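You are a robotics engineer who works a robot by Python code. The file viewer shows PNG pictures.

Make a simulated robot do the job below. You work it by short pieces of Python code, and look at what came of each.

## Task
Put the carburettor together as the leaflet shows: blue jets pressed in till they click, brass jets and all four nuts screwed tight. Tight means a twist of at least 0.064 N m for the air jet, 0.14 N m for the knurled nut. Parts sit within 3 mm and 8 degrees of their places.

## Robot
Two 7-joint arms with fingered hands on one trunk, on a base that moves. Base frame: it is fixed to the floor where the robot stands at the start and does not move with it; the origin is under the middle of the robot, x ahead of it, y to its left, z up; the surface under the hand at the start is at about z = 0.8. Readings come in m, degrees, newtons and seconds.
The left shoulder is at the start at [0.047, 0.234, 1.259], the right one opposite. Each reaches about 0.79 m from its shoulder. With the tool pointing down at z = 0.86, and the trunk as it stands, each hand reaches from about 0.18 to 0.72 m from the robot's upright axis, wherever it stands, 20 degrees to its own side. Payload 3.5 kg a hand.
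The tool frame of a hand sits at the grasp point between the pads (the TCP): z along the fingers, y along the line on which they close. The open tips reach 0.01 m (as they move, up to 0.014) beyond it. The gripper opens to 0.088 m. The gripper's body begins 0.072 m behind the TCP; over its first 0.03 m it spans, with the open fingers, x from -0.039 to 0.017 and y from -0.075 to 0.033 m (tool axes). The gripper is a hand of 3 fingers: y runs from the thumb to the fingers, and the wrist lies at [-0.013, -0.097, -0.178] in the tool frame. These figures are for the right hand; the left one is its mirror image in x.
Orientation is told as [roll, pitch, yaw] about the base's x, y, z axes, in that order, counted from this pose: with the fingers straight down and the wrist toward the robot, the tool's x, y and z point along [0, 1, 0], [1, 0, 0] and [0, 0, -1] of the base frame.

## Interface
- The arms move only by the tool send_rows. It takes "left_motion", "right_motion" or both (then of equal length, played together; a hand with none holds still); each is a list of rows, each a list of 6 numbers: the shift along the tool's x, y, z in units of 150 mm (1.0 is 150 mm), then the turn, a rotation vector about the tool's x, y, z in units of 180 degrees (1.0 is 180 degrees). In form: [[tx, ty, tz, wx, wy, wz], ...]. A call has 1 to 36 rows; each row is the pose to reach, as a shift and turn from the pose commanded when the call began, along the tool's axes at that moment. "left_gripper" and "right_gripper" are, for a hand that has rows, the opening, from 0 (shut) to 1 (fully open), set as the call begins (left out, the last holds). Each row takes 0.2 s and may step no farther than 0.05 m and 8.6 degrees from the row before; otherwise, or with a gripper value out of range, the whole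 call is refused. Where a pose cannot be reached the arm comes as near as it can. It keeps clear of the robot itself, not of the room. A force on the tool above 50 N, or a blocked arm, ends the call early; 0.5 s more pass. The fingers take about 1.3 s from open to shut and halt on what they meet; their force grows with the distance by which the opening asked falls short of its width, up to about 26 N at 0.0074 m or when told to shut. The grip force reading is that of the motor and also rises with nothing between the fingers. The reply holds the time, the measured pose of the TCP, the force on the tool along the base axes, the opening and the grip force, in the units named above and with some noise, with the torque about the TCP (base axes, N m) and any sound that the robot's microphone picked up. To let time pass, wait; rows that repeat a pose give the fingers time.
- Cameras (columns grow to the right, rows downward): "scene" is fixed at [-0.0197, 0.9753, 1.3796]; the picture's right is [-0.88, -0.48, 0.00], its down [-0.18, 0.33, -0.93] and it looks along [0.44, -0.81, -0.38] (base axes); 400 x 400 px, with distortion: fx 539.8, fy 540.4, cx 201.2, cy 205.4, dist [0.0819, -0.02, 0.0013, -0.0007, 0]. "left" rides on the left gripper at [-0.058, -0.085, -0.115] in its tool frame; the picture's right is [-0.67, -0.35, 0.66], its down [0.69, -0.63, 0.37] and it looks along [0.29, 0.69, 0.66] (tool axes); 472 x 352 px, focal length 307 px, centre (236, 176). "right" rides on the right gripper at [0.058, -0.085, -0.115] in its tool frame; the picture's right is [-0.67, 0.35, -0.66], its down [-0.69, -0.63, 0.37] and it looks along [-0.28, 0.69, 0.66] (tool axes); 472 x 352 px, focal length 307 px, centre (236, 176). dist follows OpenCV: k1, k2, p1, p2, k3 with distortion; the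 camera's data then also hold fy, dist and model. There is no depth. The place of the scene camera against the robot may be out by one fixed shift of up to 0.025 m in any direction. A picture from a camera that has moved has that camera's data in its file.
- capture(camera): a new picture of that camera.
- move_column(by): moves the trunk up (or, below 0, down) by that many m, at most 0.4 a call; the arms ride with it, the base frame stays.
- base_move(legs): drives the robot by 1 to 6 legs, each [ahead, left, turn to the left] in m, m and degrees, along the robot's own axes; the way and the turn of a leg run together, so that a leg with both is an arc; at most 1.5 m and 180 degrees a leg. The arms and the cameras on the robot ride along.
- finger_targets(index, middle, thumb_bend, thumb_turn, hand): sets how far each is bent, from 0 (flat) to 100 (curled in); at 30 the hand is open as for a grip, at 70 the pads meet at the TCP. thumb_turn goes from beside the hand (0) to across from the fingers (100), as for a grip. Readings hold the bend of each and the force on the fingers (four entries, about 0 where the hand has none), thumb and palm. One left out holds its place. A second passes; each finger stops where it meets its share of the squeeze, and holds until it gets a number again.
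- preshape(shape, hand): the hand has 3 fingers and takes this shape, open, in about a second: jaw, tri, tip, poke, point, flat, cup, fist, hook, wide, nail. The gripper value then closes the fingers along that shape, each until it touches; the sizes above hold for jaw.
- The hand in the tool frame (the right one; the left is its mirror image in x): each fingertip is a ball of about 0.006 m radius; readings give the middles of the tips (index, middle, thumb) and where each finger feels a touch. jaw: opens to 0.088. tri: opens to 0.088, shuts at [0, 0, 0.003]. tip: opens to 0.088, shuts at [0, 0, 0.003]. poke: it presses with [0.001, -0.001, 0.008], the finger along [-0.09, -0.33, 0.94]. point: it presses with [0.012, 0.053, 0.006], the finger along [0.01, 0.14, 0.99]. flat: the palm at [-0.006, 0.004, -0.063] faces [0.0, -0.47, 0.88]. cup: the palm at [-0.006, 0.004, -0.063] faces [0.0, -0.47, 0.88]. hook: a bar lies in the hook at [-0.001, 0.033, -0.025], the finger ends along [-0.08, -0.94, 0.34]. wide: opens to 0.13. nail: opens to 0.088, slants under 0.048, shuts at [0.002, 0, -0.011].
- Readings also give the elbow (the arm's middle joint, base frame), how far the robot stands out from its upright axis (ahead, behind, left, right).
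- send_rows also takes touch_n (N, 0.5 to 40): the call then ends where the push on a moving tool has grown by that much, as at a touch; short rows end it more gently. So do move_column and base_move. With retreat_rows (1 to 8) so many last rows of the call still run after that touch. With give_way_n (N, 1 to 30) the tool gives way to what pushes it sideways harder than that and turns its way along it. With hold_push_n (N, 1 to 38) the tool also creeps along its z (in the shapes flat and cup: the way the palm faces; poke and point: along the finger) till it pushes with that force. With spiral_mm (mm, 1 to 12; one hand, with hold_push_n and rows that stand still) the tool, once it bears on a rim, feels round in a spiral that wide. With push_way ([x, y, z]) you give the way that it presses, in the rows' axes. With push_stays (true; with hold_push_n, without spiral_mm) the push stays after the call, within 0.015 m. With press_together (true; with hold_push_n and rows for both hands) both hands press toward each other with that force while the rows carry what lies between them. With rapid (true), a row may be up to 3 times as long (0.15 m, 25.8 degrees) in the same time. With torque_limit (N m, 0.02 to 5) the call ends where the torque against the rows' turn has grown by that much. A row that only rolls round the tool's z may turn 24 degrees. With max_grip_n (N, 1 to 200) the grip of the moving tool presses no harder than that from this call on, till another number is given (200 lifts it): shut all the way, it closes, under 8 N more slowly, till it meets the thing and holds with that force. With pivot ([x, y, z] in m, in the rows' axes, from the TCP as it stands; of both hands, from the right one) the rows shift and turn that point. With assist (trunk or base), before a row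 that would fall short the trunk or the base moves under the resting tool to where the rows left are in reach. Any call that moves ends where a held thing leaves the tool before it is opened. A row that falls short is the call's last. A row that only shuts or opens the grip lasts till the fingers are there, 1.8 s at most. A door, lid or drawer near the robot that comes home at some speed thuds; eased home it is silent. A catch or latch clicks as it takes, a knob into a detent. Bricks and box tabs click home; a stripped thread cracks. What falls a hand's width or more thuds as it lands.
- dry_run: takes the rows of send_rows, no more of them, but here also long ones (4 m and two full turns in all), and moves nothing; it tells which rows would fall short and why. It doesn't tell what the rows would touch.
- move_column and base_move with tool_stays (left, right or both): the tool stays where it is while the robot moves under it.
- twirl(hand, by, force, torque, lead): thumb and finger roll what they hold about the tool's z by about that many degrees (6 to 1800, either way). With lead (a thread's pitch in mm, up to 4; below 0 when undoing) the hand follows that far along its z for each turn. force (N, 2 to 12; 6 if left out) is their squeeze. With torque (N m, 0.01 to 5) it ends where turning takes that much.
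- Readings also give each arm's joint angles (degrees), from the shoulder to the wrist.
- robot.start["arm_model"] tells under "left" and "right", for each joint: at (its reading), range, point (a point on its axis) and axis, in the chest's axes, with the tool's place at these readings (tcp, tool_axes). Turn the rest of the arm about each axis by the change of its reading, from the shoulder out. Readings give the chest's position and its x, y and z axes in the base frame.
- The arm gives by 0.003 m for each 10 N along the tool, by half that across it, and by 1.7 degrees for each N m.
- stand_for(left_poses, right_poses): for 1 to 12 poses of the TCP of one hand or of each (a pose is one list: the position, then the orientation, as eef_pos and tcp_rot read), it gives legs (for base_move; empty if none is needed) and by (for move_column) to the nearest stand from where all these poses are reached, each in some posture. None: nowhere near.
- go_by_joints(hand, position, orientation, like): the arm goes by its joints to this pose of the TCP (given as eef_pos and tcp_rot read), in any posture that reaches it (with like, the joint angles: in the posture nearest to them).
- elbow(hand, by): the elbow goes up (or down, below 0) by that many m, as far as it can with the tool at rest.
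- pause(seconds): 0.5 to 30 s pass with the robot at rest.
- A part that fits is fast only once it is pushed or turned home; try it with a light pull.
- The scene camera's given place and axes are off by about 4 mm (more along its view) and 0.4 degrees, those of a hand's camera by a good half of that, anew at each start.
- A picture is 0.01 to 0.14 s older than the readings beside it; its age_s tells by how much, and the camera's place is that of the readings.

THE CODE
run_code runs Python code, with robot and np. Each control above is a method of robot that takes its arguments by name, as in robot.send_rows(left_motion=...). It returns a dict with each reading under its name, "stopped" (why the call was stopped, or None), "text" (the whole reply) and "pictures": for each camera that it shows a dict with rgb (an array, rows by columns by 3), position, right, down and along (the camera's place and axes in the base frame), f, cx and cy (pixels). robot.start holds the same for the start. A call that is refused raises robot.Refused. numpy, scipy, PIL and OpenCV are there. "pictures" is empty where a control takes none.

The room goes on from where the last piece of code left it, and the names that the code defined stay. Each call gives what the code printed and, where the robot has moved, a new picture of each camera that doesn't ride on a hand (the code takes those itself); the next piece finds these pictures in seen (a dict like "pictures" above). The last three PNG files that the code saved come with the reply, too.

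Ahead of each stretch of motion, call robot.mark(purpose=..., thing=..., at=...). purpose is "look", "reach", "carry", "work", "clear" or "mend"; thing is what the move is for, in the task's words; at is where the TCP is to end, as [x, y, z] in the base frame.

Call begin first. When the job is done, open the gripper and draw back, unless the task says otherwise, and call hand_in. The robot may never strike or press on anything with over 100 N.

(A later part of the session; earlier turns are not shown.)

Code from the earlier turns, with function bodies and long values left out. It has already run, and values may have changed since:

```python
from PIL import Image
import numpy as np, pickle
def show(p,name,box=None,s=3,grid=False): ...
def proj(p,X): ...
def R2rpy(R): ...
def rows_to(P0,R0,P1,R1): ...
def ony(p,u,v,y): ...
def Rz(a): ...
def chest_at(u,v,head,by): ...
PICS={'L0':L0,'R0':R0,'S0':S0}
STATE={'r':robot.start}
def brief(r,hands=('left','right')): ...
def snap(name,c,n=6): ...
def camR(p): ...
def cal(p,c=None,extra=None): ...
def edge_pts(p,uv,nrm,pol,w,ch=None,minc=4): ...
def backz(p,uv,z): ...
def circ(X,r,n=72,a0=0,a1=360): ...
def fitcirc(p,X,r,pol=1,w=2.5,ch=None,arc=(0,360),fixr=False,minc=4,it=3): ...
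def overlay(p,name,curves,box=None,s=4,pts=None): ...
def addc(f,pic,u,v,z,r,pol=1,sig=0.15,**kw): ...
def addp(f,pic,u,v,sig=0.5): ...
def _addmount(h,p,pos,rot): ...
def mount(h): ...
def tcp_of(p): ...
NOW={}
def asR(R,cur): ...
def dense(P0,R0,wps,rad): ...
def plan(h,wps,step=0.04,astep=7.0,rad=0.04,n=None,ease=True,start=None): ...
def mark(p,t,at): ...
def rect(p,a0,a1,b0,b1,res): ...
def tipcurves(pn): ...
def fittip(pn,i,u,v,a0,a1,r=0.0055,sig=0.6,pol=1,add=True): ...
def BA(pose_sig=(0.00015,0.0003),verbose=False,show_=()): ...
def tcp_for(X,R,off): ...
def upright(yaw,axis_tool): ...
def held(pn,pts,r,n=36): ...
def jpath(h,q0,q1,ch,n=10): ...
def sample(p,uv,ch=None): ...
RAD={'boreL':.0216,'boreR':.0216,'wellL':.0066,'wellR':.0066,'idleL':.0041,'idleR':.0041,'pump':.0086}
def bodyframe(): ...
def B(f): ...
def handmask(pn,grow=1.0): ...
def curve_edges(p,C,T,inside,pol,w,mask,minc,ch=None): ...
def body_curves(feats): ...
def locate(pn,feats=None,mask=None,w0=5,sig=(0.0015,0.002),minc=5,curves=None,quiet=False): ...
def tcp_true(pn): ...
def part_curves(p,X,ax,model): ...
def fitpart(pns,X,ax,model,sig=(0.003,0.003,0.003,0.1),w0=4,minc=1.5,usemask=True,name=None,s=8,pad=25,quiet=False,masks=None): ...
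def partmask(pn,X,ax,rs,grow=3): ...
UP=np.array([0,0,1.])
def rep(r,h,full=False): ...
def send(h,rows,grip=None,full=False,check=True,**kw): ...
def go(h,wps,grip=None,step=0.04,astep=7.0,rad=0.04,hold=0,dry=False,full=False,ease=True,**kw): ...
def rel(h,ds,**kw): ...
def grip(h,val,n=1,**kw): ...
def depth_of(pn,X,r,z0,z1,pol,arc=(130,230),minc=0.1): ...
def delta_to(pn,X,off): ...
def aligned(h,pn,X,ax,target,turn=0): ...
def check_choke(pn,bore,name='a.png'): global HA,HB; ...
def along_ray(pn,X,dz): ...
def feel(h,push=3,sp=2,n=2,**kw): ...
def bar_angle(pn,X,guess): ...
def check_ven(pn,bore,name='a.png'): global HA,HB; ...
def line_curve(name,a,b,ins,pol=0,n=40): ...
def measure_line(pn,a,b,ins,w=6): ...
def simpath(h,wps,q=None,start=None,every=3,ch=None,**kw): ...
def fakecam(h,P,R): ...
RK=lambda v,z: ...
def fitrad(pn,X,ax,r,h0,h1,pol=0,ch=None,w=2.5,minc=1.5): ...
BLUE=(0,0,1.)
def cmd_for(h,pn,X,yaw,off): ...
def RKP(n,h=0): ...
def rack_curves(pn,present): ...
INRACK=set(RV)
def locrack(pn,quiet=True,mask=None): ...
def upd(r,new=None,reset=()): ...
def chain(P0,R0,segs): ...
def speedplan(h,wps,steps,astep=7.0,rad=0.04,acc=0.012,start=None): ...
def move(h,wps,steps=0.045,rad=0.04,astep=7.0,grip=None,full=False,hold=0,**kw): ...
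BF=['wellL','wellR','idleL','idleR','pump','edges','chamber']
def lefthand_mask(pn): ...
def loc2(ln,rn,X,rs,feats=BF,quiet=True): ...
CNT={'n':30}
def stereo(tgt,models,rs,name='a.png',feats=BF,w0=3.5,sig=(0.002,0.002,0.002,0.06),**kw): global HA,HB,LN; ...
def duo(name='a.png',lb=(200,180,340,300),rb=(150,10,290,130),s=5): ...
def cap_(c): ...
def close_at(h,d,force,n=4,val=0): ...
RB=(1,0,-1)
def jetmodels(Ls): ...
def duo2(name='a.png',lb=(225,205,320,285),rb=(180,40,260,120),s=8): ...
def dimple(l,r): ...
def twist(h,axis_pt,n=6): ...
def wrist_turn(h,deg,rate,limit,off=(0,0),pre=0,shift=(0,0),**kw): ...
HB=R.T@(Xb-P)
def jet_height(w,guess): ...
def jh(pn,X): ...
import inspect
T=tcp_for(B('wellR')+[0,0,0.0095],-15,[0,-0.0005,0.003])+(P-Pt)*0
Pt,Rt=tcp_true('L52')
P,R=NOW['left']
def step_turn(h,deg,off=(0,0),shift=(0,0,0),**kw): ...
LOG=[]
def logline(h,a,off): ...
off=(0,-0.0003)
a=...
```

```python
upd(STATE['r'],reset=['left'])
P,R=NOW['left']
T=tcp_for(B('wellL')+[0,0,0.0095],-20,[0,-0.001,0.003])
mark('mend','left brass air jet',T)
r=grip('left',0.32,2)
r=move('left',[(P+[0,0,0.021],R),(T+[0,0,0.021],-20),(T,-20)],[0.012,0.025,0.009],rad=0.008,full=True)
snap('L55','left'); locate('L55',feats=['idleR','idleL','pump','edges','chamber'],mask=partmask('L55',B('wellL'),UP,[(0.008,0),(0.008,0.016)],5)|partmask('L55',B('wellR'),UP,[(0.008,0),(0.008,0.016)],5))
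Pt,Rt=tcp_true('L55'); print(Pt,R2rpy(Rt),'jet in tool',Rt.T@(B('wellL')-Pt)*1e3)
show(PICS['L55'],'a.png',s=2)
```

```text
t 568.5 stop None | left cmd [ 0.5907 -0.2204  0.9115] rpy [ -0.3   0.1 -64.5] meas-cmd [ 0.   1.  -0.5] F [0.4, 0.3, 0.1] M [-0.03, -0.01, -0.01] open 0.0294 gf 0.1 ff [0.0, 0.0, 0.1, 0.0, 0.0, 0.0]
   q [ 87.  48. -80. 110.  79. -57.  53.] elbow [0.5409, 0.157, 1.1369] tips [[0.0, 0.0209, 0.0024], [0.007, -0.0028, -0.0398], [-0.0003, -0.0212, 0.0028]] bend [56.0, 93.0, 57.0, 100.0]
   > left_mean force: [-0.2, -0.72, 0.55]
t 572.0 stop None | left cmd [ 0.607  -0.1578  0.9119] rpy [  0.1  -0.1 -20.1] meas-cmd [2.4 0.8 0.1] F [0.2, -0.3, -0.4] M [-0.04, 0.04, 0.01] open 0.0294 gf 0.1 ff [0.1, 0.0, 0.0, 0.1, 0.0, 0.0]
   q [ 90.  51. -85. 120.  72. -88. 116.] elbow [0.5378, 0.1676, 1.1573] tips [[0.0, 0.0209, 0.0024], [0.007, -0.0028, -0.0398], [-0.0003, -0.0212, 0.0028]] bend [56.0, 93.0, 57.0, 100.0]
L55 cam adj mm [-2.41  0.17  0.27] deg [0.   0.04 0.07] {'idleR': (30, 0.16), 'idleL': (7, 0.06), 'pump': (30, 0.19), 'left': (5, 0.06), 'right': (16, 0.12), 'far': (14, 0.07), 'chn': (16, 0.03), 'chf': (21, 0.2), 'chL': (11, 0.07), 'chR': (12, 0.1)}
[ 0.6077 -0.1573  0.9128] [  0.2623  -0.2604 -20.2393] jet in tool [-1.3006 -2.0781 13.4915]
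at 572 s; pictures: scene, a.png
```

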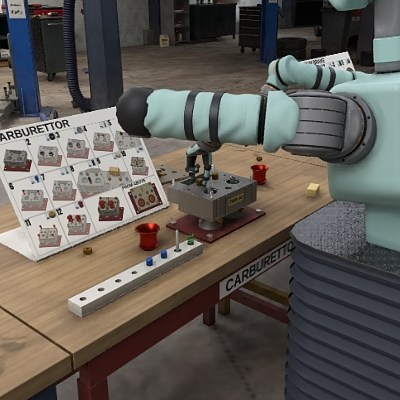

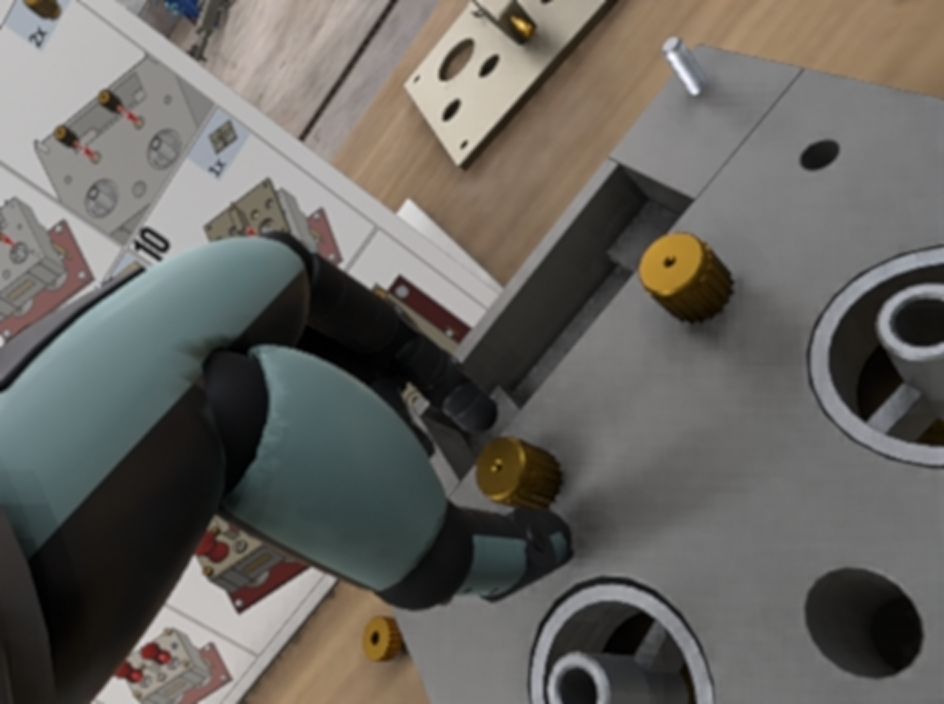

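```python
P,R=NOW['left']
r=close_at('left',R@[-0.0011,-0.0010,0.0005],9.5,n=5)
mark('work','left brass air jet',NOW['left'][0])
def tighten(h,goal,off,rate=4,maxdeg=70,gain=0.00006,win=3):
    LOG.clear(); a=0; tw,lag,Ft=logline(h,a,off)
    while a<maxdeg:
        sh=np.r_[np.clip(np.sign(Ft[:2])*np.maximum(abs(Ft[:2])-1.2,0)*gain*2,-0.0004,0.0004),0]
        r=step_turn(h,rate,off,shift=sh); a+=rate; tw,lag,Ft=logline(h,a,off)
        if r['stopped'] or abs(lag)>24 or np.linalg.norm(Ft)>9: print('abort'); break
        if 'crack' in r['text']: print(r['text']); break
        if len(LOG)>win and np.mean([l[1] for l in LOG[-win:]])>=goal: print('goal'); break
    return a
tighten('left',0.083,(0,-0.0011),rate=4,maxdeg=56)
print(STATE['r']['left_touch'])
```

```text
t 573.9 stop None | left cmd [ 0.606  -0.1583  0.9112] rpy [  0.1  -0.1 -20.2] meas-cmd [ 1.7  1.  -0.9] F [-0.8, 0.1, -1.3] M [0.0, 0.02, 0.02] open 0.013 gf 9.6 ff [7.6, 0.1, 0.0, 0.0, 8.2, 0.1]
   q [ 90.  51. -85. 121.  72. -88. 116.] elbow [0.54, 0.1686, 1.1578] tips [[-0.0013, 0.0092, 0.003], [0.0068, -0.0032, -0.0462], [0.0006, -0.0125, 0.0022]] bend [67.0, 98.0, 64.0, 100.0]
   > left_mean force: [-0.27, 0.28, 0.15]
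   > left_touch: [[0.0007, 0.0064, 0.0025], -, [-0.0017, -0.0089, 0.0021]]
    0 t 573.9 tw  0.020 lag  -5.0 Ftool [-0.2 -0.8  1.3] idx [-1.3  9.2  3. ] th [  0.6 -12.5   2.2] gf 9.6 ff [7.6, 0.1, 0.0, 0.0, 8.2, 0.1] None
    4 t 574.5 tw  0.038 lag  -2.9 Ftool [-1.5 -0.9 -0.3] idx [-1.3  9.2  3. ] th [ -0.2 -12.3   3.9] gf 9.4 ff [7.5, 0.1, 0.0, 0.0, 8.0, 0.1] None
    8 t 575.1 tw  0.030 lag   0.0 Ftool [-0.2 -0.7  0.3] idx [-1.3  9.2  3. ] th [ -1.3 -13.1   1.6] gf 9.3 ff [6.9, 0.0, 0.0, 0.1, 7.8, 0.0] None
   12 t 575.5 tw  0.030 lag   1.3 Ftool [-0.3 -0.4  1.3] idx [-1.3  9.2  3. ] th [ -1.8 -12.8   3.3] gf 9.7 ff [6.6, 0.0, 0.0, 0.0, 7.8, 0.0] None
   16 t 576.2 tw  0.021 lag   1.3 Ftool [ 1.  -1.3 -0.3] idx [-1.3  9.2  3. ] th [ -1.8 -12.8   3.3] gf 9.4 ff [6.2, 0.0, 0.1, 0.0, 8.5, 0.0] None
   20 t 576.8 tw  0.030 lag   1.3 Ftool [ 0.2 -2.   0.1] idx [-1.3  9.2  3. ] th [ -1.8 -12.8   3.3] gf 9.3 ff [6.6, 0.0, 0.1, 0.1, 8.9, 0.0] None
   24 t 577.2 tw  0.111 lag   0.8 Ftool [ 0.6 -2.   0.6] idx [-1.3  9.2  3. ] th [ -1.6 -12.2   3.2] gf 9.1 ff [7.7, 0.0, 0.0, 0.0, 8.9, 0.0] None
   28 t 578.0 tw  0.081 lag   0.8 Ftool [ 0.7 -1.1 -0.4] idx [-1.3  9.2  3. ] th [ -1.6 -12.2   3.2] gf 9.3 ff [7.8, 0.0, 0.1, 0.0, 9.1, 0.0] None
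   32 t 579.3 tw  0.141 lag   5.8 Ftool [ 0.9 -0.  -0.7] idx [ 0.3 10.4  3.1] th [ -2.  -12.1   2. ] gf 10.1 ff [9.4, 0.1, 0.0, 0.0, 10.2, 0.0] None
goal
[[-0.0011, 0.0075, 0.0029], None, [-0.0011, -0.0082, 0.002]]
at 579 s; pictures: scene
```

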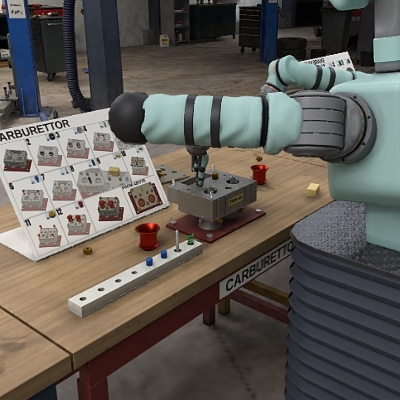

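```python
upd(STATE['r'],reset=['left'])
mark('clear','left brass air jet',NOW['left'][0])
r=grip('left',0.32,2)
print(RAD, BLUE, RB, INRACK, BF)
for n in ['blue1','blue2','pist','spring']: print(n,RKP(n,0))
print(B('idleL'),B('idleR'),B('pump'))
```

```text
t 581.0 stop None | left cmd [ 0.6064 -0.1572  0.9115] rpy [  0.3  -0.2 -52.2] meas-cmd [-0.2 -0.2 -0.5] F [0.4, 0.3, 0.3] M [0.0, -0.05, -0.01] open 0.0281 gf 0.1 ff [0.0, 0.0, 0.0, 0.1, 0.0, 0.0]
   q [ 87.  58. -83. 118.  72. -59.  68.] elbow [0.5272, 0.2082, 1.1553] tips [[0.0011, 0.0203, 0.0028], [0.0083, -0.0043, -0.0398], [0.0001, -0.0208, 0.0024]] bend [57.0, 94.0, 58.0, 100.0]
   > left_mean force: [-0.18, 0.24, 0.28]
{'boreL': 0.0216, 'boreR': 0.0216, 'wellL': 0.0066, 'wellR': 0.0066, 'idleL': 0.0041, 'idleR': 0.0041, 'pump': 0.0086} (0, 0, 1.0) (1, 0, -1) {'blue1', 'pist', 'blue2', 'spring'} ['wellL', 'wellR', 'idleL', 'idleR', 'pump', 'edges', 'chamber']
blue1 [0.5633 0.1344 0.8244]
blue2 [0.5544 0.0923 0.8244]
pist [0.5454 0.0503 0.8244]
spring [0.5365 0.0082 0.8244]
[ 0.6137 -0.1186  0.8993] [ 0.5842 -0.2575  0.8993] [ 0.5324 -0.1739  0.8993]
at 581 s; pictures: scene
```

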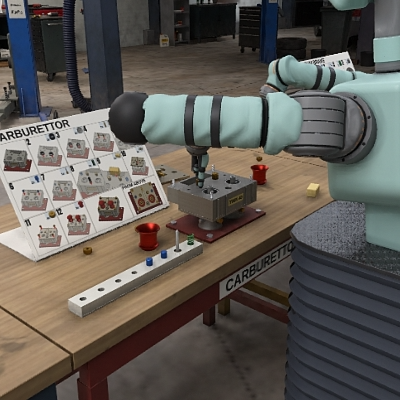

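```python
P,R=NOW['left']; OFFT=np.array([0,-0.001,0.003])
T=tcp_for(RKP('blue1',0.010),-20,OFFT)
mark('reach','blue jet',T)
r=move('left',[(P+[0,0,0.03],R),(np.r_[T[:2],0.93],-20),(T+[0,0,0.02],-20),(T,-20)],[0.02,0.045,0.035,0.012],rad=0.035,full=True)
snap('L56','left'); Pt,Rt=locrack('L56',quiet=False)
BM=[('c',0.0065,0.014,0,360,1,RB),('s',0.0065,0.001,0.013,1,1,RB),('s',0.0065,0.001,0.013,-1,1,RB),('c',0.0065,0.0,-70,70,1,RB)]
print('in tool',Rt.T@(RKP('blue1',0.010)-Pt)*1e3)
overlay('L56','a.png',[c[0] for c in part_curves(cal('L56'),RKP('blue1'),UP,BM)],box=(200,190,320,290),s=8); show(PICS['L56'],'b.png',s=2)
```

```text
t 584.8 stop None | left cmd [0.5649 0.1342 0.8372] rpy [  0.   -0.  -20.1] meas-cmd [ 1.2  0.2 -0.4] F [-0.1, 0.2, 0.1] M [0.0, -0.03, 0.0] open 0.0281 gf 0.1 ff [0.0, 0.0, 0.1, 0.0, 0.1, 0.0]
   q [ 58. 102. -88. 135.  32. -40.  91.] elbow [0.3544, 0.3693, 1.1955] tips [[0.0011, 0.0203, 0.0028], [0.007, -0.0032, -0.0403], [0.0001, -0.0208, 0.0024]] bend [57.0, 93.0, 58.0, 100.0]
L56 cam adj mm [-1.39  0.28  0.21] deg [-0.07  0.02  0.07] {'rn': (57, 0.02), 'rf': (69, 0.04), 'blue1': (11, 0.09), 'blue2': (11, 0.04)}
L56 true-cmd [-0.1 -0.3  0.3] [ -0.    -0.18 -20.2 ]
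in tool [-0.0556 -1.61    3.0927]
at 585 s; pictures: scene, a.png, b.png
```

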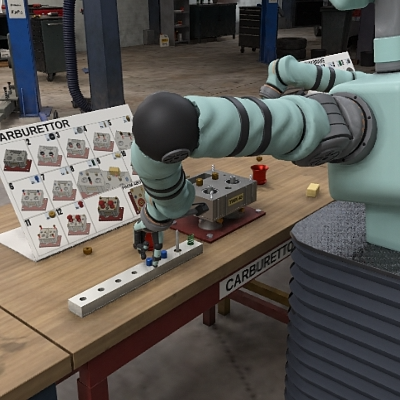

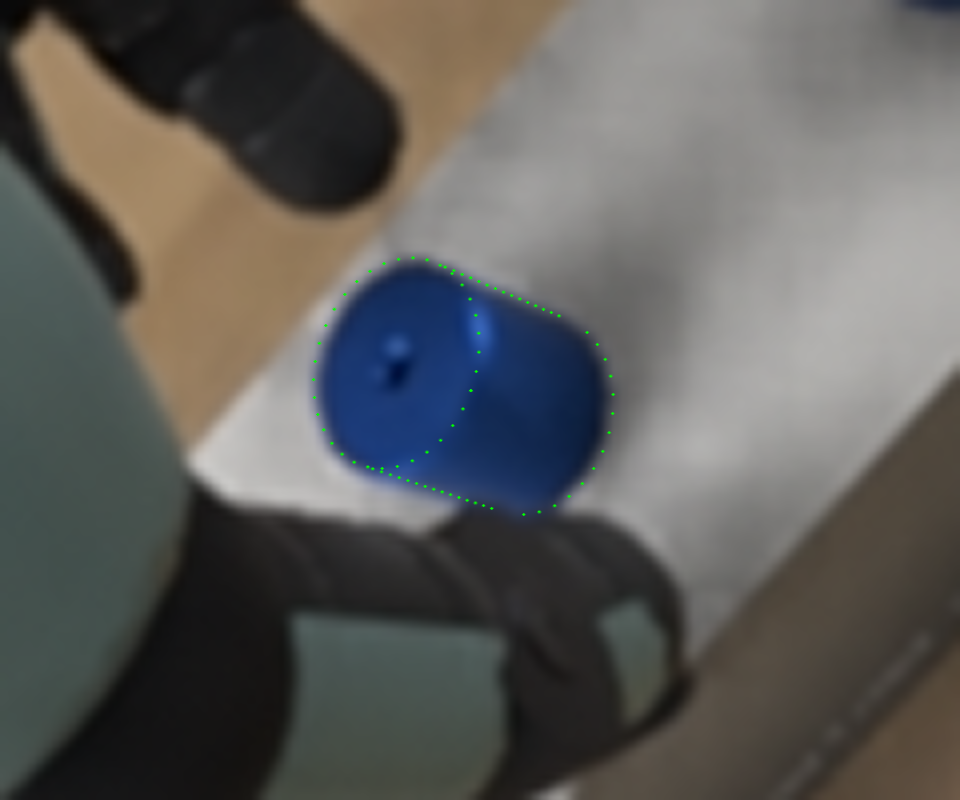

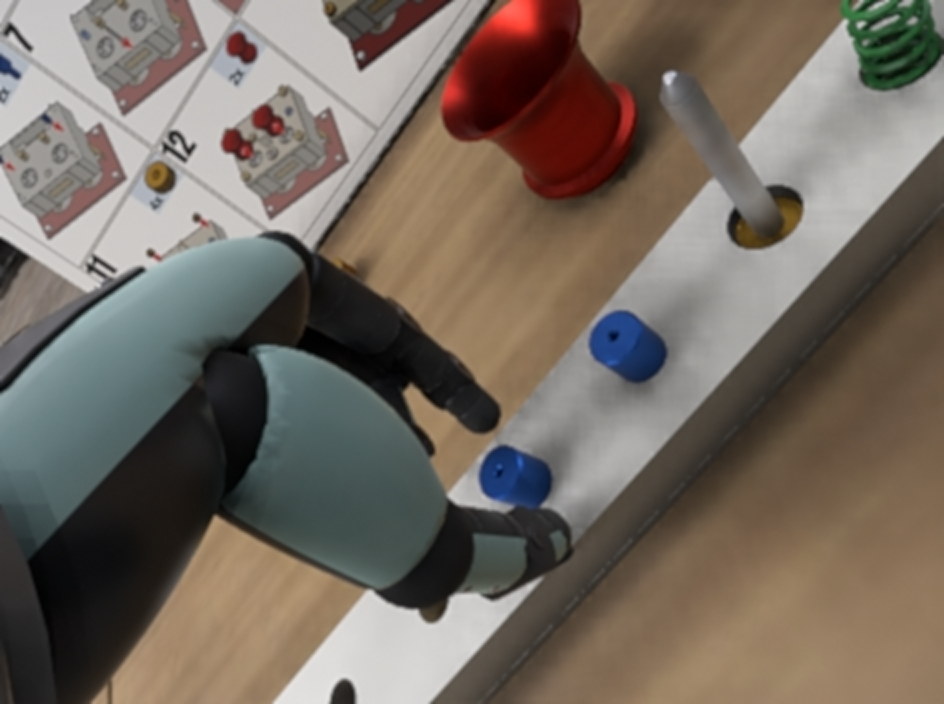

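```python
print(proj(cal('R50'),np.array([B('idleL'),B('idleL')+[0,0,0.03],B('idleR'),B('idleR')+[0,0,0.03],B('pump'),B('pump')+[0,0,0.04]])))
P,R=NOW['left']
r=close_at('left',R@[0,-0.0004,0],9,n=5)
INRACK.discard('blue1')
snap('L57','left'); Pt,Rt=locrack('L57')
HB=Rt.T@(RKP('blue1')-Pt); HA=Rt.T@UP; print(HB*1e3)
P,R=NOW['left']
T=tcp_for(B('idleR')+[0,0,0.027],-32,HB)
mark('carry','blue jet',tcp_for(B('idleR'),-32,HB))
r=move('left',[(P+[0,0,0.028],R),(P+[0,-0.01,0.125],R),(np.r_[T[:2],0.96],-32),(T,-32)],[0.011,0.04,0.045,0.015],rad=0.035,full=True)
duo('a.png',(200,190,330,300),(150,30,270,130),7)
```

```text
Traceback (most recent call last):
  File "code112", line 1, in <module>
    print(proj(cal('R50'),np.array([B('idleL'),B('idleL')+[0,0,0.03],B('idleR'),B('idleR')+[0,0,0.03],B('pump'),B('pump')+[0,0,0.04]])))
                                    ~^^^^^^^^^
  File "code28", line 5, in B
    def B(f): return BO+BR@(np.array(BM[f] if isinstance(f,str) else f,float)*1e-3)
                                     ~~^^^
TypeError: list indices must be integers or slices, not str
at 585 s; pictures: none, as the robot has not moved
```

```python
BLM=BM
BM={'boreL':(-47,45,0),'boreR':(-47,-45,0),'wellL':(0,31,0),'wellR':(0,-31,0),'idleL':(0,71,0),'idleR':(0,-71,0),'pump':(-68,0,0),'studNL':(-80,78,0),'studNR':(-80,-78,0),'studFL':(46,78,0),'studFR':(46,-78,0)}
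print(B('idleL'),B('idleR'),B('pump'))
import types
used=set()
def names(co):
    s=set(co.co_names)
    for c in co.co_consts:
        if isinstance(c,types.CodeType): s|=names(c)
    return s
for k,v in list(globals().items()):
    if isinstance(v,types.FunctionType) and v.__globals__ is globals(): used|=names(v.__code__)
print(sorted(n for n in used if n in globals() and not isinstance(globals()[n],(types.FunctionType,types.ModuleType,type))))
print(proj(cal('R50'),np.array([B('idleL'),B('idleL')+[0,0,0.03],B('idleR'),B('idleR')+[0,0,0.03],B('pump'),B('pump')+[0,0,0.04]])))
```

```text
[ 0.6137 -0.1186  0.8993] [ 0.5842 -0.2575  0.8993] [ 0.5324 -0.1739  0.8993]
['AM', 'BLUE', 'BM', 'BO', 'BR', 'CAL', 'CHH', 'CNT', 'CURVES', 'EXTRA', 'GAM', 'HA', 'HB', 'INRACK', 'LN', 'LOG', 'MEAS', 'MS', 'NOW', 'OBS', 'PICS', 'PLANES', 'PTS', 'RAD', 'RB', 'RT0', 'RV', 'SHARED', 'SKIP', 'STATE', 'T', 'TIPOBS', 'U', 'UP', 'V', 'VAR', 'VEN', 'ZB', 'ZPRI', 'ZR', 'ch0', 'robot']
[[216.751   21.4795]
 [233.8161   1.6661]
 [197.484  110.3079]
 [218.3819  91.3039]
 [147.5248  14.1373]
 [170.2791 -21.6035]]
at 585 s; pictures: none, as the robot has not moved
```

```python
P,R=NOW['left']
r=close_at('left',R@[0,-0.0004,0],9,n=5)
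snap('L57','left'); Pt,Rt=locrack('L57'); INRACK.discard('blue1')
HB=Rt.T@(RKP('blue1')-Pt); HA=Rt.T@UP; print(HB*1e3)
P,R=NOW['left']
T=tcp_for(B('idleR')+[0,0,0.027],-32,HB)
mark('carry','blue jet',tcp_for(B('idleR'),-32,HB))
r=move('left',[(P+[0,0,0.028],R),(P+[0,-0.01,0.125],R),(np.r_[T[:2],0.96],-32),(T,-32)],[0.011,0.04,0.045,0.015],rad=0.035,full=True)
duo('a.png',(200,190,330,300),(150,40,270,150),7)
```

```text
t 587.1 stop None | left cmd [0.5645 0.1343 0.8372] rpy [  0.   -0.  -20.1] meas-cmd [ 0.2 -0.4 -0. ] F [-0.7, 0.2, 0.4] M [-0.02, 0.01, 0.02] open 0.0106 gf 8.9 ff [8.0, 0.1, 0.0, 0.0, 8.7, 0.1]
   q [ 58. 103. -88. 135.  32. -40.  91.] elbow [0.3544, 0.3693, 1.1955] tips [[-0.0013, 0.0107, 0.0038], [0.0069, -0.0028, -0.048], [-0.0003, -0.0095, 0.0024]] bend [65.0, 100.0, 66.0, 100.0]
   > left_mean force: [-1.06, 0.45, -0.31]
   > left_touch: [[-0.0001, 0.0075, 0.0028], -, [-0.0011, -0.0057, 0.0021]]
L57 true-cmd [-0.7 -0.2  1.1] [ -0.    -0.06 -20.16]
[ 0.1356 -0.5958 13.926 ]
t 591.8 stop None | left cmd [ 0.5849 -0.2587  0.9407] rpy [  0.   0. -32.] meas-cmd [ 0.4 -1.1  0.6] F [0.4, 0.8, -0.4] M [0.0, 0.03, 0.04] open 0.0094 gf 9.1 ff [7.7, 0.0, 0.1, 0.0, 7.7, 0.0]
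   q [ 94.  36. -78. 110.  78. -90. 106.] elbow [0.5522, 0.086, 1.1474] tips [[-0.0013, 0.0107, 0.0038], [0.0067, -0.0014, -0.0501], [-0.0012, -0.0097, 0.0032]] bend [66.0, 100.0, 67.0, 100.0]
   > left_touch: [[-0.0015, 0.0067, 0.0034], -, [-0.0008, -0.0053, 0.0037]]
at 592 s; pictures: scene, a.png
```

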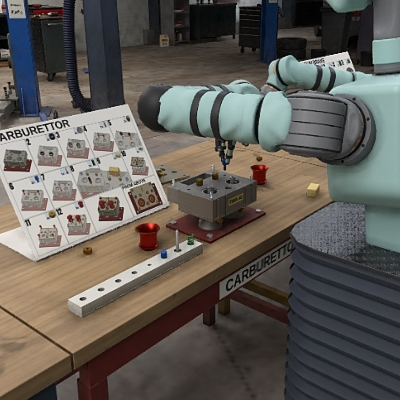

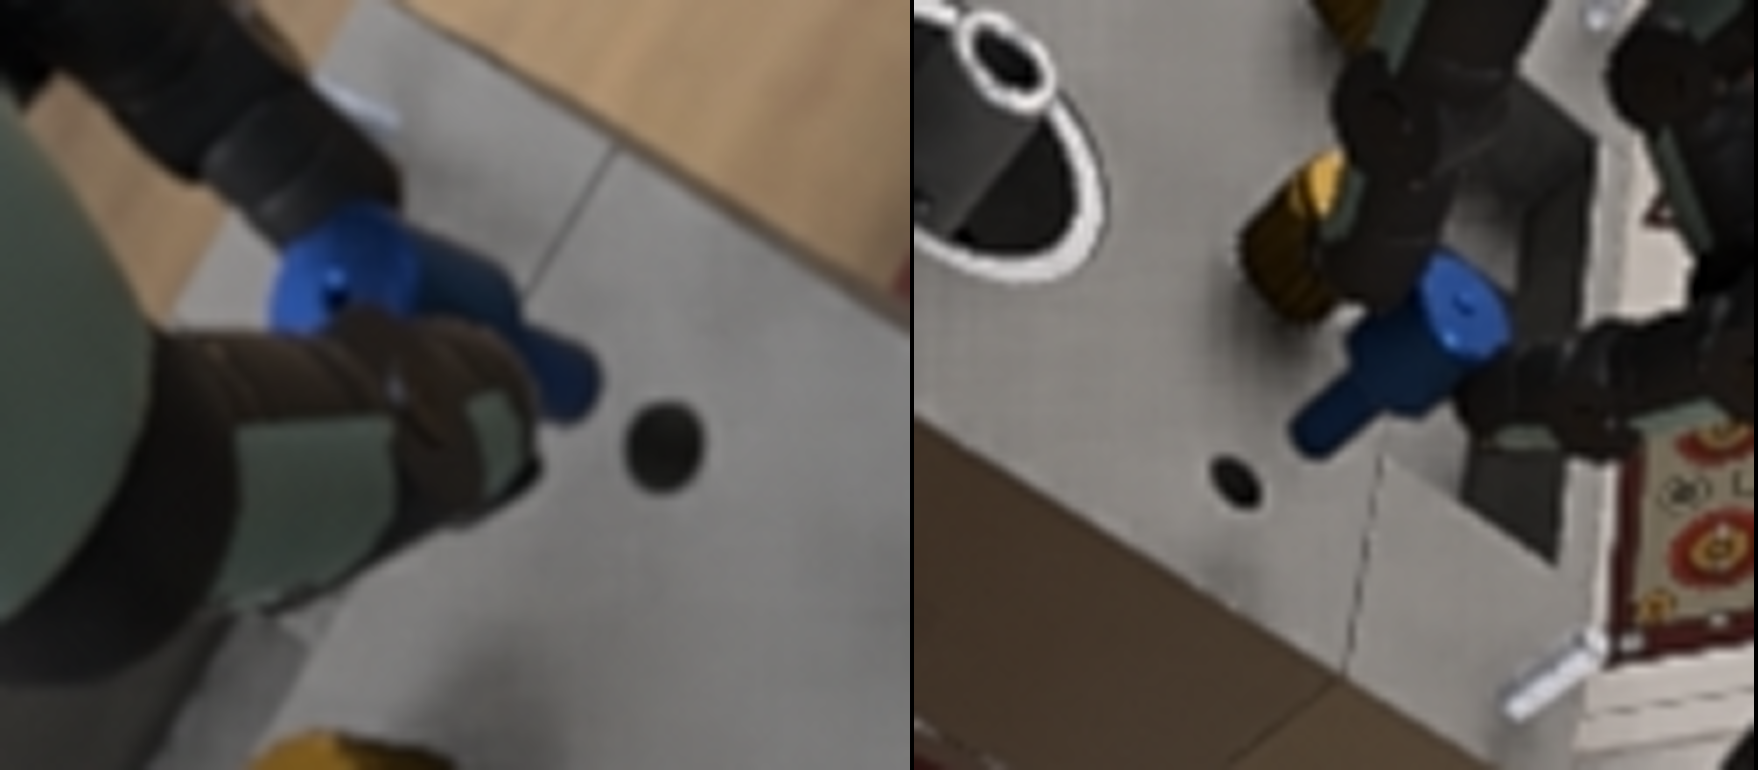

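```python
RED=(1.,0,0); SL=0.016; SR=0.0035
def blue_models(SL,SR):
    mL=[('c',SR,-SL,-80,80,1,RED),('s',SR,-SL+0.001,-0.007,1,1,RED),('s',0.0064,0.001,0.009,1,1,RED),('c',0.0063,0.014,150,250,1,RED)]
    mR=[('c',SR,-SL,-80,80,1,RED),('s',SR,-SL+0.001,-0.004,1,1,RED),('s',SR,-SL+0.001,-0.004,-1,1,RED),('c',0.0063,0.014,100,260,1,RB),('c',0.0064,0,45,85,1,RED),('c',0.0064,0,-85,-45,1,RED)]
    return [mL,mR]
BRS=[(0.0065,0),(0.0065,0.014),(0.0036,-0.017)]
FB=['idleL','idleR','pump','edges','chamber']
X,ax=stereo(B('idleR'),blue_models(SL,SR),BRS,feats=FB,usemask=False,sig=(0.002,0.002,0.002,0.1))
print('stem end',(X-ax*SL-B('idleR'))*1e3)
```

```text
true-cmd [-0.6 -0.6  2.3] [  0.01   0.03 -32.01]
part [ 0.5849 -0.2599  0.9292] tilt [-1.77 -1.76] sd [0.1  0.05 0.13] [0.28 0.4 ] [(16, 0.14), (10, -0.01), (10, 0.06), (4, -0.6), (16, -0.03), (12, -0.08), (13, -0.12), (15, 0.52), (8, -0.47), (8, -0.13)]
L42 to target [ 0.71 -2.4  29.91] in tool [-0.2  0.8 13.7] [-2.4 -0.6]
stem end [ 1.2101 -1.9076 13.9214]
at 592 s; pictures: a.png
```

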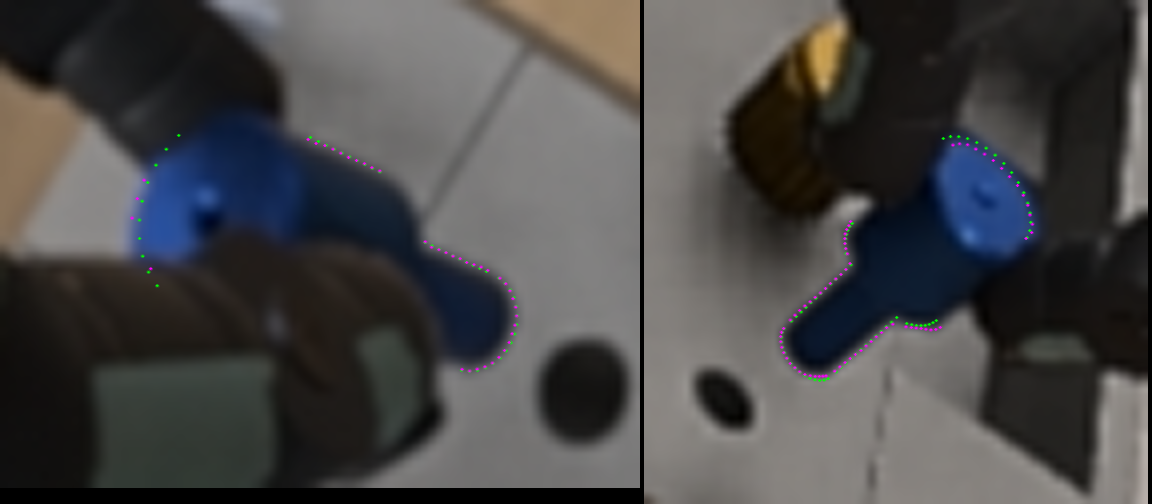

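```python
Pc,Rc=aligned('left',LN,X-ax*SL,ax,B('idleR')+[0,0,0.0028])
r=move('left',[(Pc,Rc)],0.008)
X,ax=stereo(B('idleR'),blue_models(SL,SR),BRS,feats=['idleL','pump','edges','chamber','idleR'],usemask=False,sig=(0.002,0.002,0.002,0.1))
print('stem end',(X-ax*SL-B('idleR'))*1e3)
```

```text
t 592.8 stop None | left cmd [ 0.5846 -0.2557  0.9295] rpy [ -2.4   0.6 -32. ] meas-cmd [-0.   0.3 -0. ] F [0.2, -0.3, 0.1] M [-0.01, 0.0, -0.02] open 0.0094 gf 9.4 ff [7.7, 0.1, 0.0, 0.1, 7.8, 0.0]
   > left_touch: [[-0.0015, 0.0075, 0.0036], -, [-0.0009, -0.0064, 0.0033]]
true-cmd [-1.3  0.3  0.9] [ -2.17   0.73 -31.99]
part [ 0.5834 -0.2568  0.9167] tilt [4.4  4.02] sd [0.1  0.06 0.11] [0.33 0.43] [(15, -0.04), (4, -0.17), (10, 0.04), (5, -0.02), (9, -0.3), (12, -0.06), (13, -0.07), (16, -0.1), (8, -0.37), (8, -0.3)]
L43 to target [-0.79  0.68 17.37] in tool [-0.6  1.  13.8] [3.6 0.9]
stem end [-2.0154 -0.4458  1.4575]
at 593 s; pictures: scene, a.png
```

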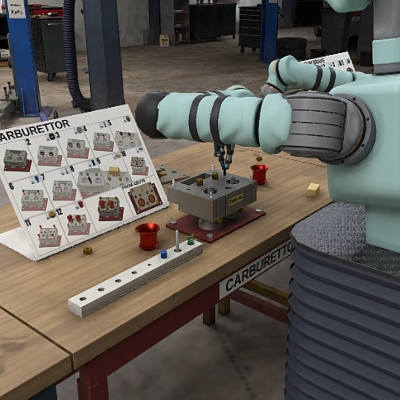

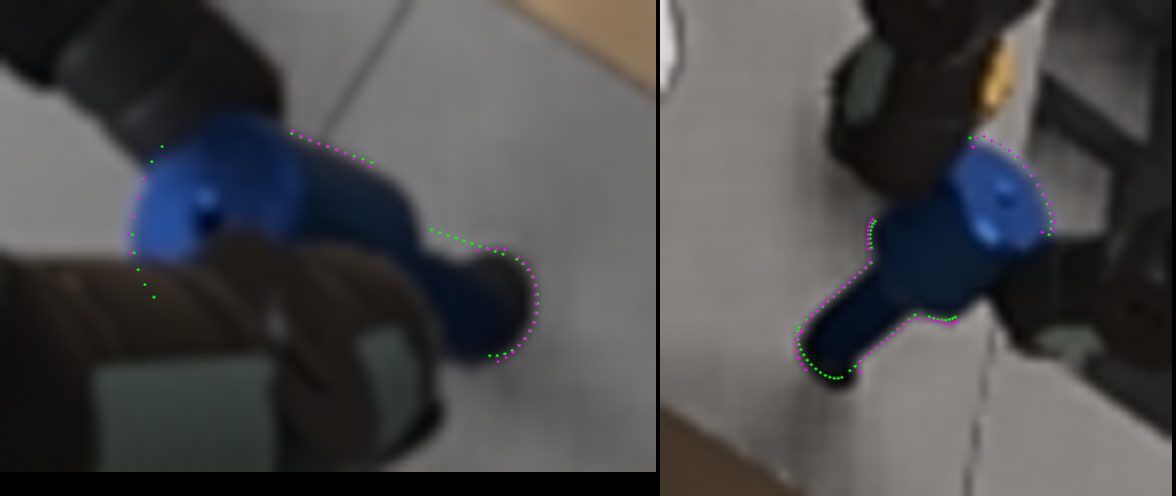

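```python
HB0=np.array([-0.0002,0.0008,0.0137]); HA0=np.array([np.radians(-2.4),np.radians(-0.6),-1]); HA0/=np.linalg.norm(HA0)
def blue_models2():
    mL=[('s',SR,-0.0115,-0.007,1,1,RED),('s',0.0064,0.001,0.009,1,1,RED),('c',0.0063,0.014,150,250,1,RED)]
    mR=[('s',SR,-0.012,-0.004,1,1,RED),('s',SR,-0.012,-0.004,-1,1,RED),('c',0.0061,0.014,100,260,1,RB),('c',0.0064,0,45,85,1,RED),('c',0.0064,0,-85,-45,1,RED)]
    return [mL,mR]
Pt,Rt=tcp_true(LN); X0=Pt+Rt@HB0; a0=Rt@HA0; print('predicted',(X0-a0*SL-B('idleR'))*1e3,np.degrees(a0[:2]))
X,ax=fitpart([LN,'R'+LN[1:]],X0,a0,blue_models2(),sig=(0.001,0.001,0.001,0.02),w0=2.5,usemask=False,name='a.png',pad=16)
print('stem end',(X-ax*SL-B('idleR'))*1e3)
for n in (LN,'R'+LN[1:]): locate(n,feats=FB,mask=partmask(n,X,UP,BRS,4)|(lefthand_mask(n) if n[0]=='R' else False))
ims=[overlay(n,None,[circ(B('idleR'),0.0041,30)]+[c[0] for c in part_curves(cal(n),X,ax,[('c',SR,-SL,0,360,1)])],box=np.r_[proj(cal(n),B('idleR'))[0]-22,proj(cal(n),B('idleR'))[0]+22],s=16) for n in (LN,'R'+LN[1:])]
Image.fromarray(np.clip((np.hstack(ims)/255.)**0.6*255,0,255).astype(np.uint8)).save('b.png')
```

```text
predicted [-0.7246  1.2343  1.4222] [-0.0114 -0.2668]
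part [ 0.5835 -0.2564  0.9169] tilt [ 0.53 -0.16] sd [0.11 0.06 0.14] [0.46 0.65] [(5, 0.08), (10, -0.02), (6, -0.37), (9, -0.14), (10, -0.07), (15, -0.06), (8, -0.66), (8, -0.27)]
stem end [-0.7947  1.1091  1.571 ]
L43 cam adj mm [-1.23  0.44 -0.01] deg [ 0.01  0.   -0.03] {'right': (32, 0.09), 'far': (6, 0.09), 'chn': (5, 0.05), 'chf': (10, 0.04)}
R43 cam adj mm [ 0.5  -1.47  0.81] deg [-0.04 -0.1  -0.06] {'pump': (30, 0.14), 'left': (5, 0.1), 'right': (40, 0.1), 'near': (17, 0.07), 'far': (8, 0.75), 'chn': (7, 0.26), 'chf': (8, 0.09), 'chL': (6, 0.04), 'chR': (8, 0.08)}
at 593 s; pictures: a.png, b.png
```

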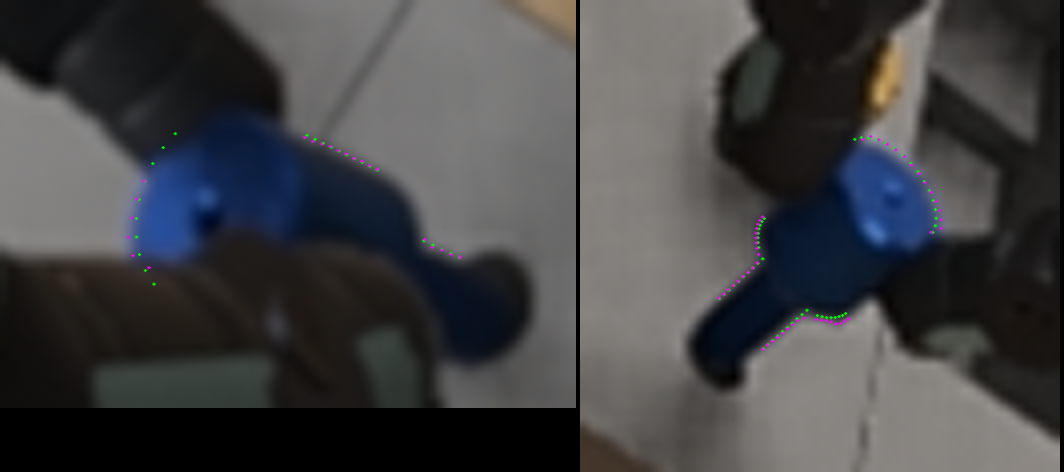

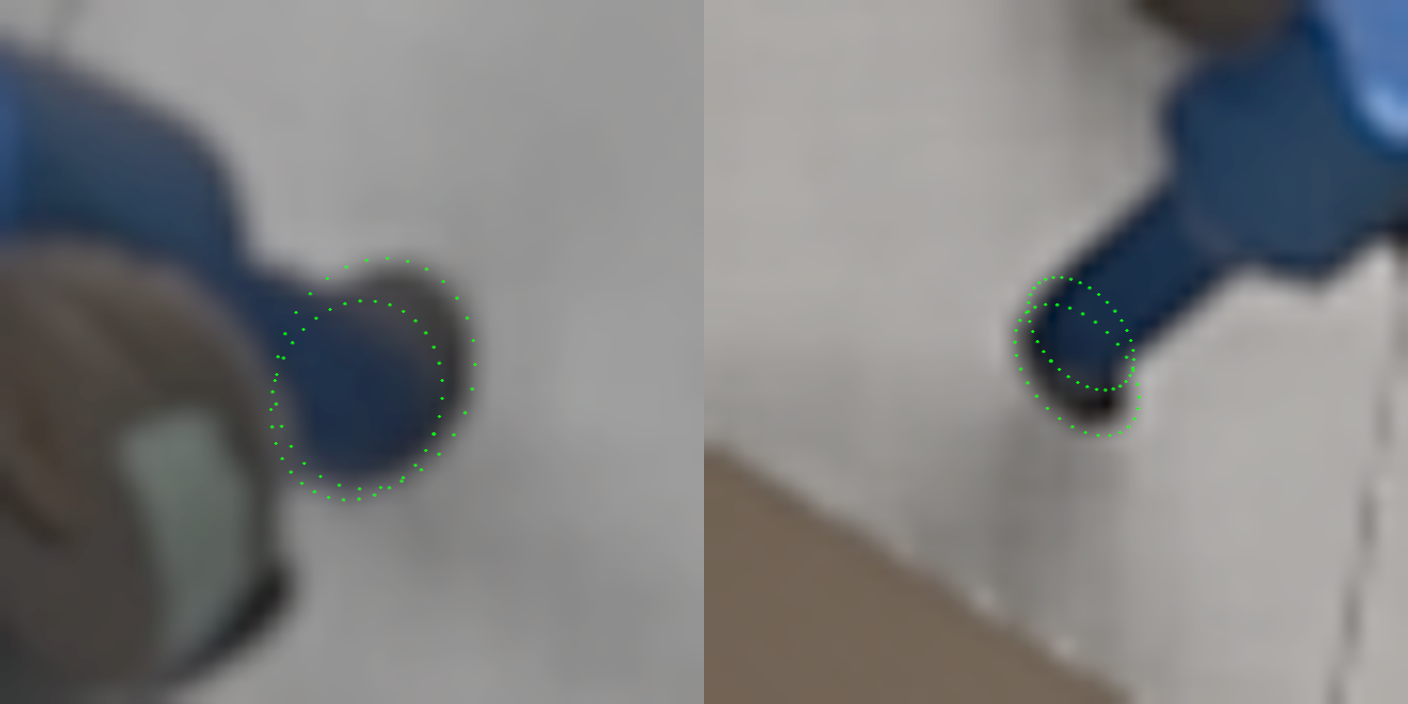

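```python
P,R=NOW['left']; d=np.array([0.0007,-0.0009,0]); Z0=P[2]-(X-B('idleR'))[2]; print('seat z',Z0)
r=move('left',[(P+d+[0,0,-0.0004],R),(P+d+[0,0,-0.019],R)],[0.002,0.004],rad=0.0005,touch_n=4,full=True)
print('left to seat',(NOW['left'][0][2]-Z0)*1e3)
duo('a.png',(200,190,330,300),(150,40,270,150),7)
```

```text
seat z 0.9119781874429923
t 594.7 stop stopped in row 6 (left hand): the force on the tool changed by as much as was asked; the commanded pose now lies on the row's line, as far along as the tool got | left cmd [ 0.5855 -0.2574  0.9135] rpy [ -2.1   0.7 -32.1] meas-cmd [0. 0. 0.] F [-3.2, -2.0, -0.5] M [0.0, -0.01, -0.02] open 0.0095 gf 8.5 ff [7.3, 0.0, 0.0, 0.1, 8.2, 0.0]
   q [ 89.  36. -78. 109.  74. -86. 105.] elbow [0.5489, 0.0978, 1.1274] tips [[-0.0009, 0.0096, 0.0029], [0.0067, -0.0014, -0.0501], [-0.0022, -0.0111, 0.0025]] bend [67.0, 100.0, 67.0, 100.0]
   > left_touch: [[-0.0015, 0.0072, 0.0024], -, [-0.0015, -0.0072, 0.0026]]
   > heard: snap
   > stopped in row 6 (left hand): the force on the tool changed by as much as was asked; the commanded pose now lies on the row's line, as far along as the tool got
left to seat 1.5198074786083593
at 595 s; pictures: scene, a.png
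```

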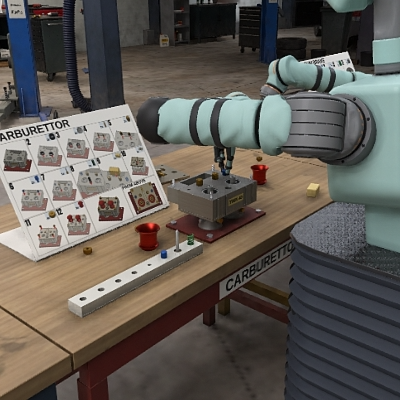

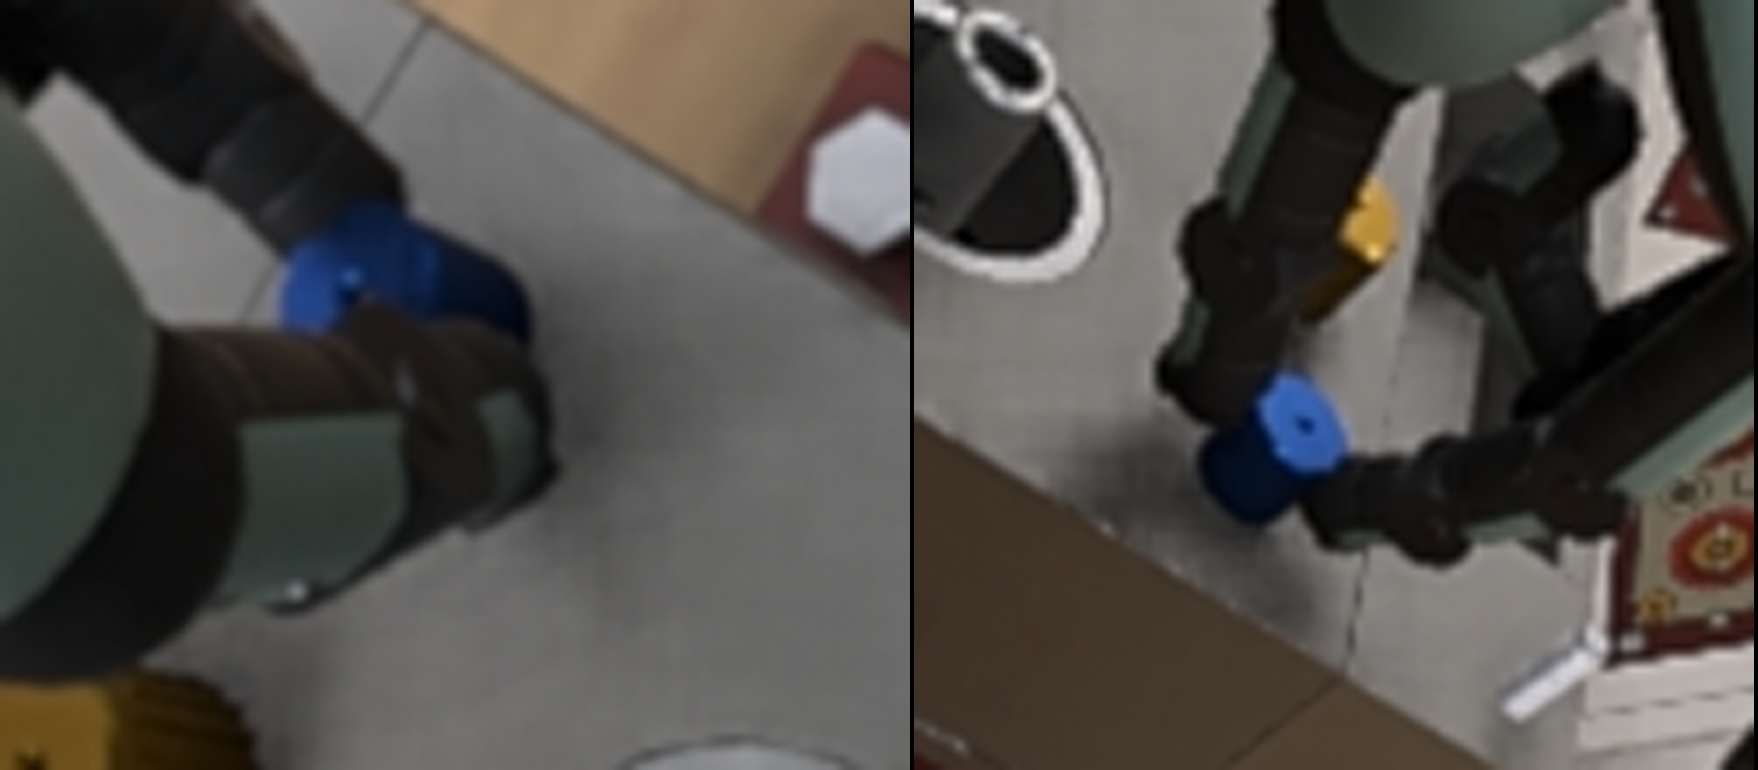

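```python
def seat_check(tgt,models,rs,feats,sig=(0.0005,0.0005,0.002,0.03)):
    CNT['n']+=1; ln,rn=f"L{CNT['n']}",f"R{CNT['n']}"; snap(ln,'left',6); snap(rn,'right',6)
    loc2(ln,rn,tgt,rs,feats)
    X,ax=fitpart([ln,rn],tgt,UP,models,sig=sig,name='a.png',w0=3,s=8,pad=16,usemask=False); print('off seat',np.round((X-tgt)*1e3,2)); return X,ax
BSM=[[('s',0.0064,0.001,0.009,1,1,RED),('c',0.0063,0.014,150,250,1,RED)],[('c',0.0061,0.014,-70,70,-1,(0,0,1.)),('c',0.0064,0,-70,70,1,RED)]]
X,ax=seat_check(B('idleR'),BSM,BRS[:2],['idleL','pump','edges','chamber'])
```

```text
true-cmd [-1.5  0.3  0.4] [ -2.14   0.72 -32.13]
part [ 0.5838 -0.2582  0.9004] tilt [-0.81 -1.07] sd [0.23 0.1  0.18] [0.85 0.91] [(10, -0.05), (6, -0.14), (14, -0.09), (13, 0.03)]
off seat [-0.36 -0.72  1.03]
at 595 s; pictures: a.png
```

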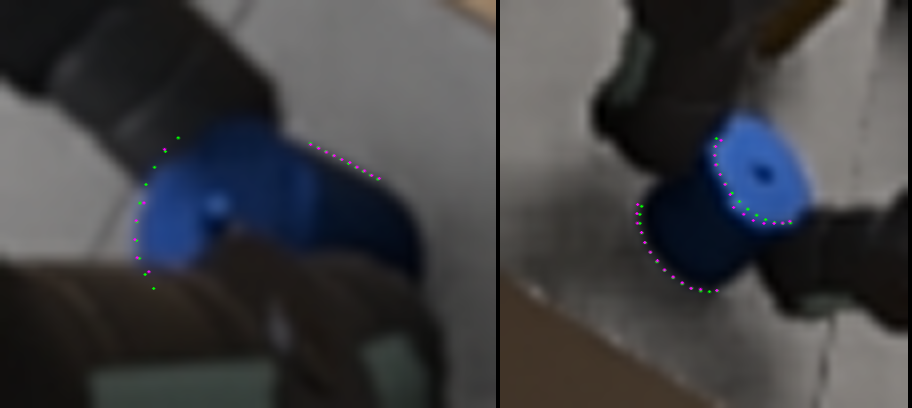

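```python
P,R=NOW['left']; mark('work','blue jet',P+[0,0,-0.002])
r=move('left',[(P+[-0.0007,-0.0004,-0.005],R)],0.0012,touch_n=6,full=False); z1=NOW['left'][0][2]
X,ax=seat_check(B('idleR'),BSM,BRS[:2],['idleL','pump','edges','chamber'])
P,R=NOW['left']
r=move('left',[(P+[0,0,0.003],R)],0.0012,full=False)
X,ax=seat_check(B('idleR'),BSM,BRS[:2],['idleL','pump','edges','chamber'])
```

```text
t 596.1 stop stopped in row 5 (left hand): the force on the tool changed by as much as was asked; the commanded pose now lies on the row's line, as far along as the tool got | left cmd [ 0.5851 -0.2576  0.9127] rpy [ -2.2   0.7 -32.1] meas-cmd [0. 0. 0.] F [-1.9, -2.1, 3.2] M [0.01, -0.02, 0.04] open 0.01 gf 9.2 ff [8.3, 0.0, 0.0, 0.0, 8.4, 0.0]
   > left_touch: [[-0.0009, 0.0069, 0.0032], -, [-0.0016, -0.0061, 0.0029]]
   > stopped in row 5 (left hand): the force on the tool changed by as much as was asked; the commanded pose now lies on the row's line, as far along as the tool got
true-cmd [-1.7  0.4  0.4] [ -2.09   0.69 -32.1 ]
part [ 0.5838 -0.2583  0.9002] tilt [-0.57 -0.57] sd [0.27 0.11 0.21] [0.89 0.89] [(10, -0.04), (5, -0.09), (14, -0.02), (13, 0.02)]
off seat [-0.39 -0.79  0.89]
t 596.9 stop None | left cmd [ 0.5851 -0.2576  0.9157] rpy [ -2.2   0.7 -32.1] meas-cmd [-0.6  0.3 -2.2] F [-1.1, -0.6, -2.6] M [-0.02, 0.01, 0.0] open 0.01 gf 9.2 ff [7.4, 0.1, 0.0, 0.0, 8.0, 0.0]
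   > left_touch: [[-0.0005, 0.0074, 0.0031], -, [-0.0007, -0.0071, 0.003]]
true-cmd [-2.   0.3 -1.6] [ -2.14   0.8  -32.09]
part [ 0.5837 -0.2582  0.9002] tilt [-0.31 -0.82] sd [0.24 0.1  0.19] [0.84 0.89] [(10, -0.06), (7, -0.05), (13, -0.02), (14, 0.02)]
off seat [-0.42 -0.68  0.87]
at 597 s; pictures: scene, a.png
```

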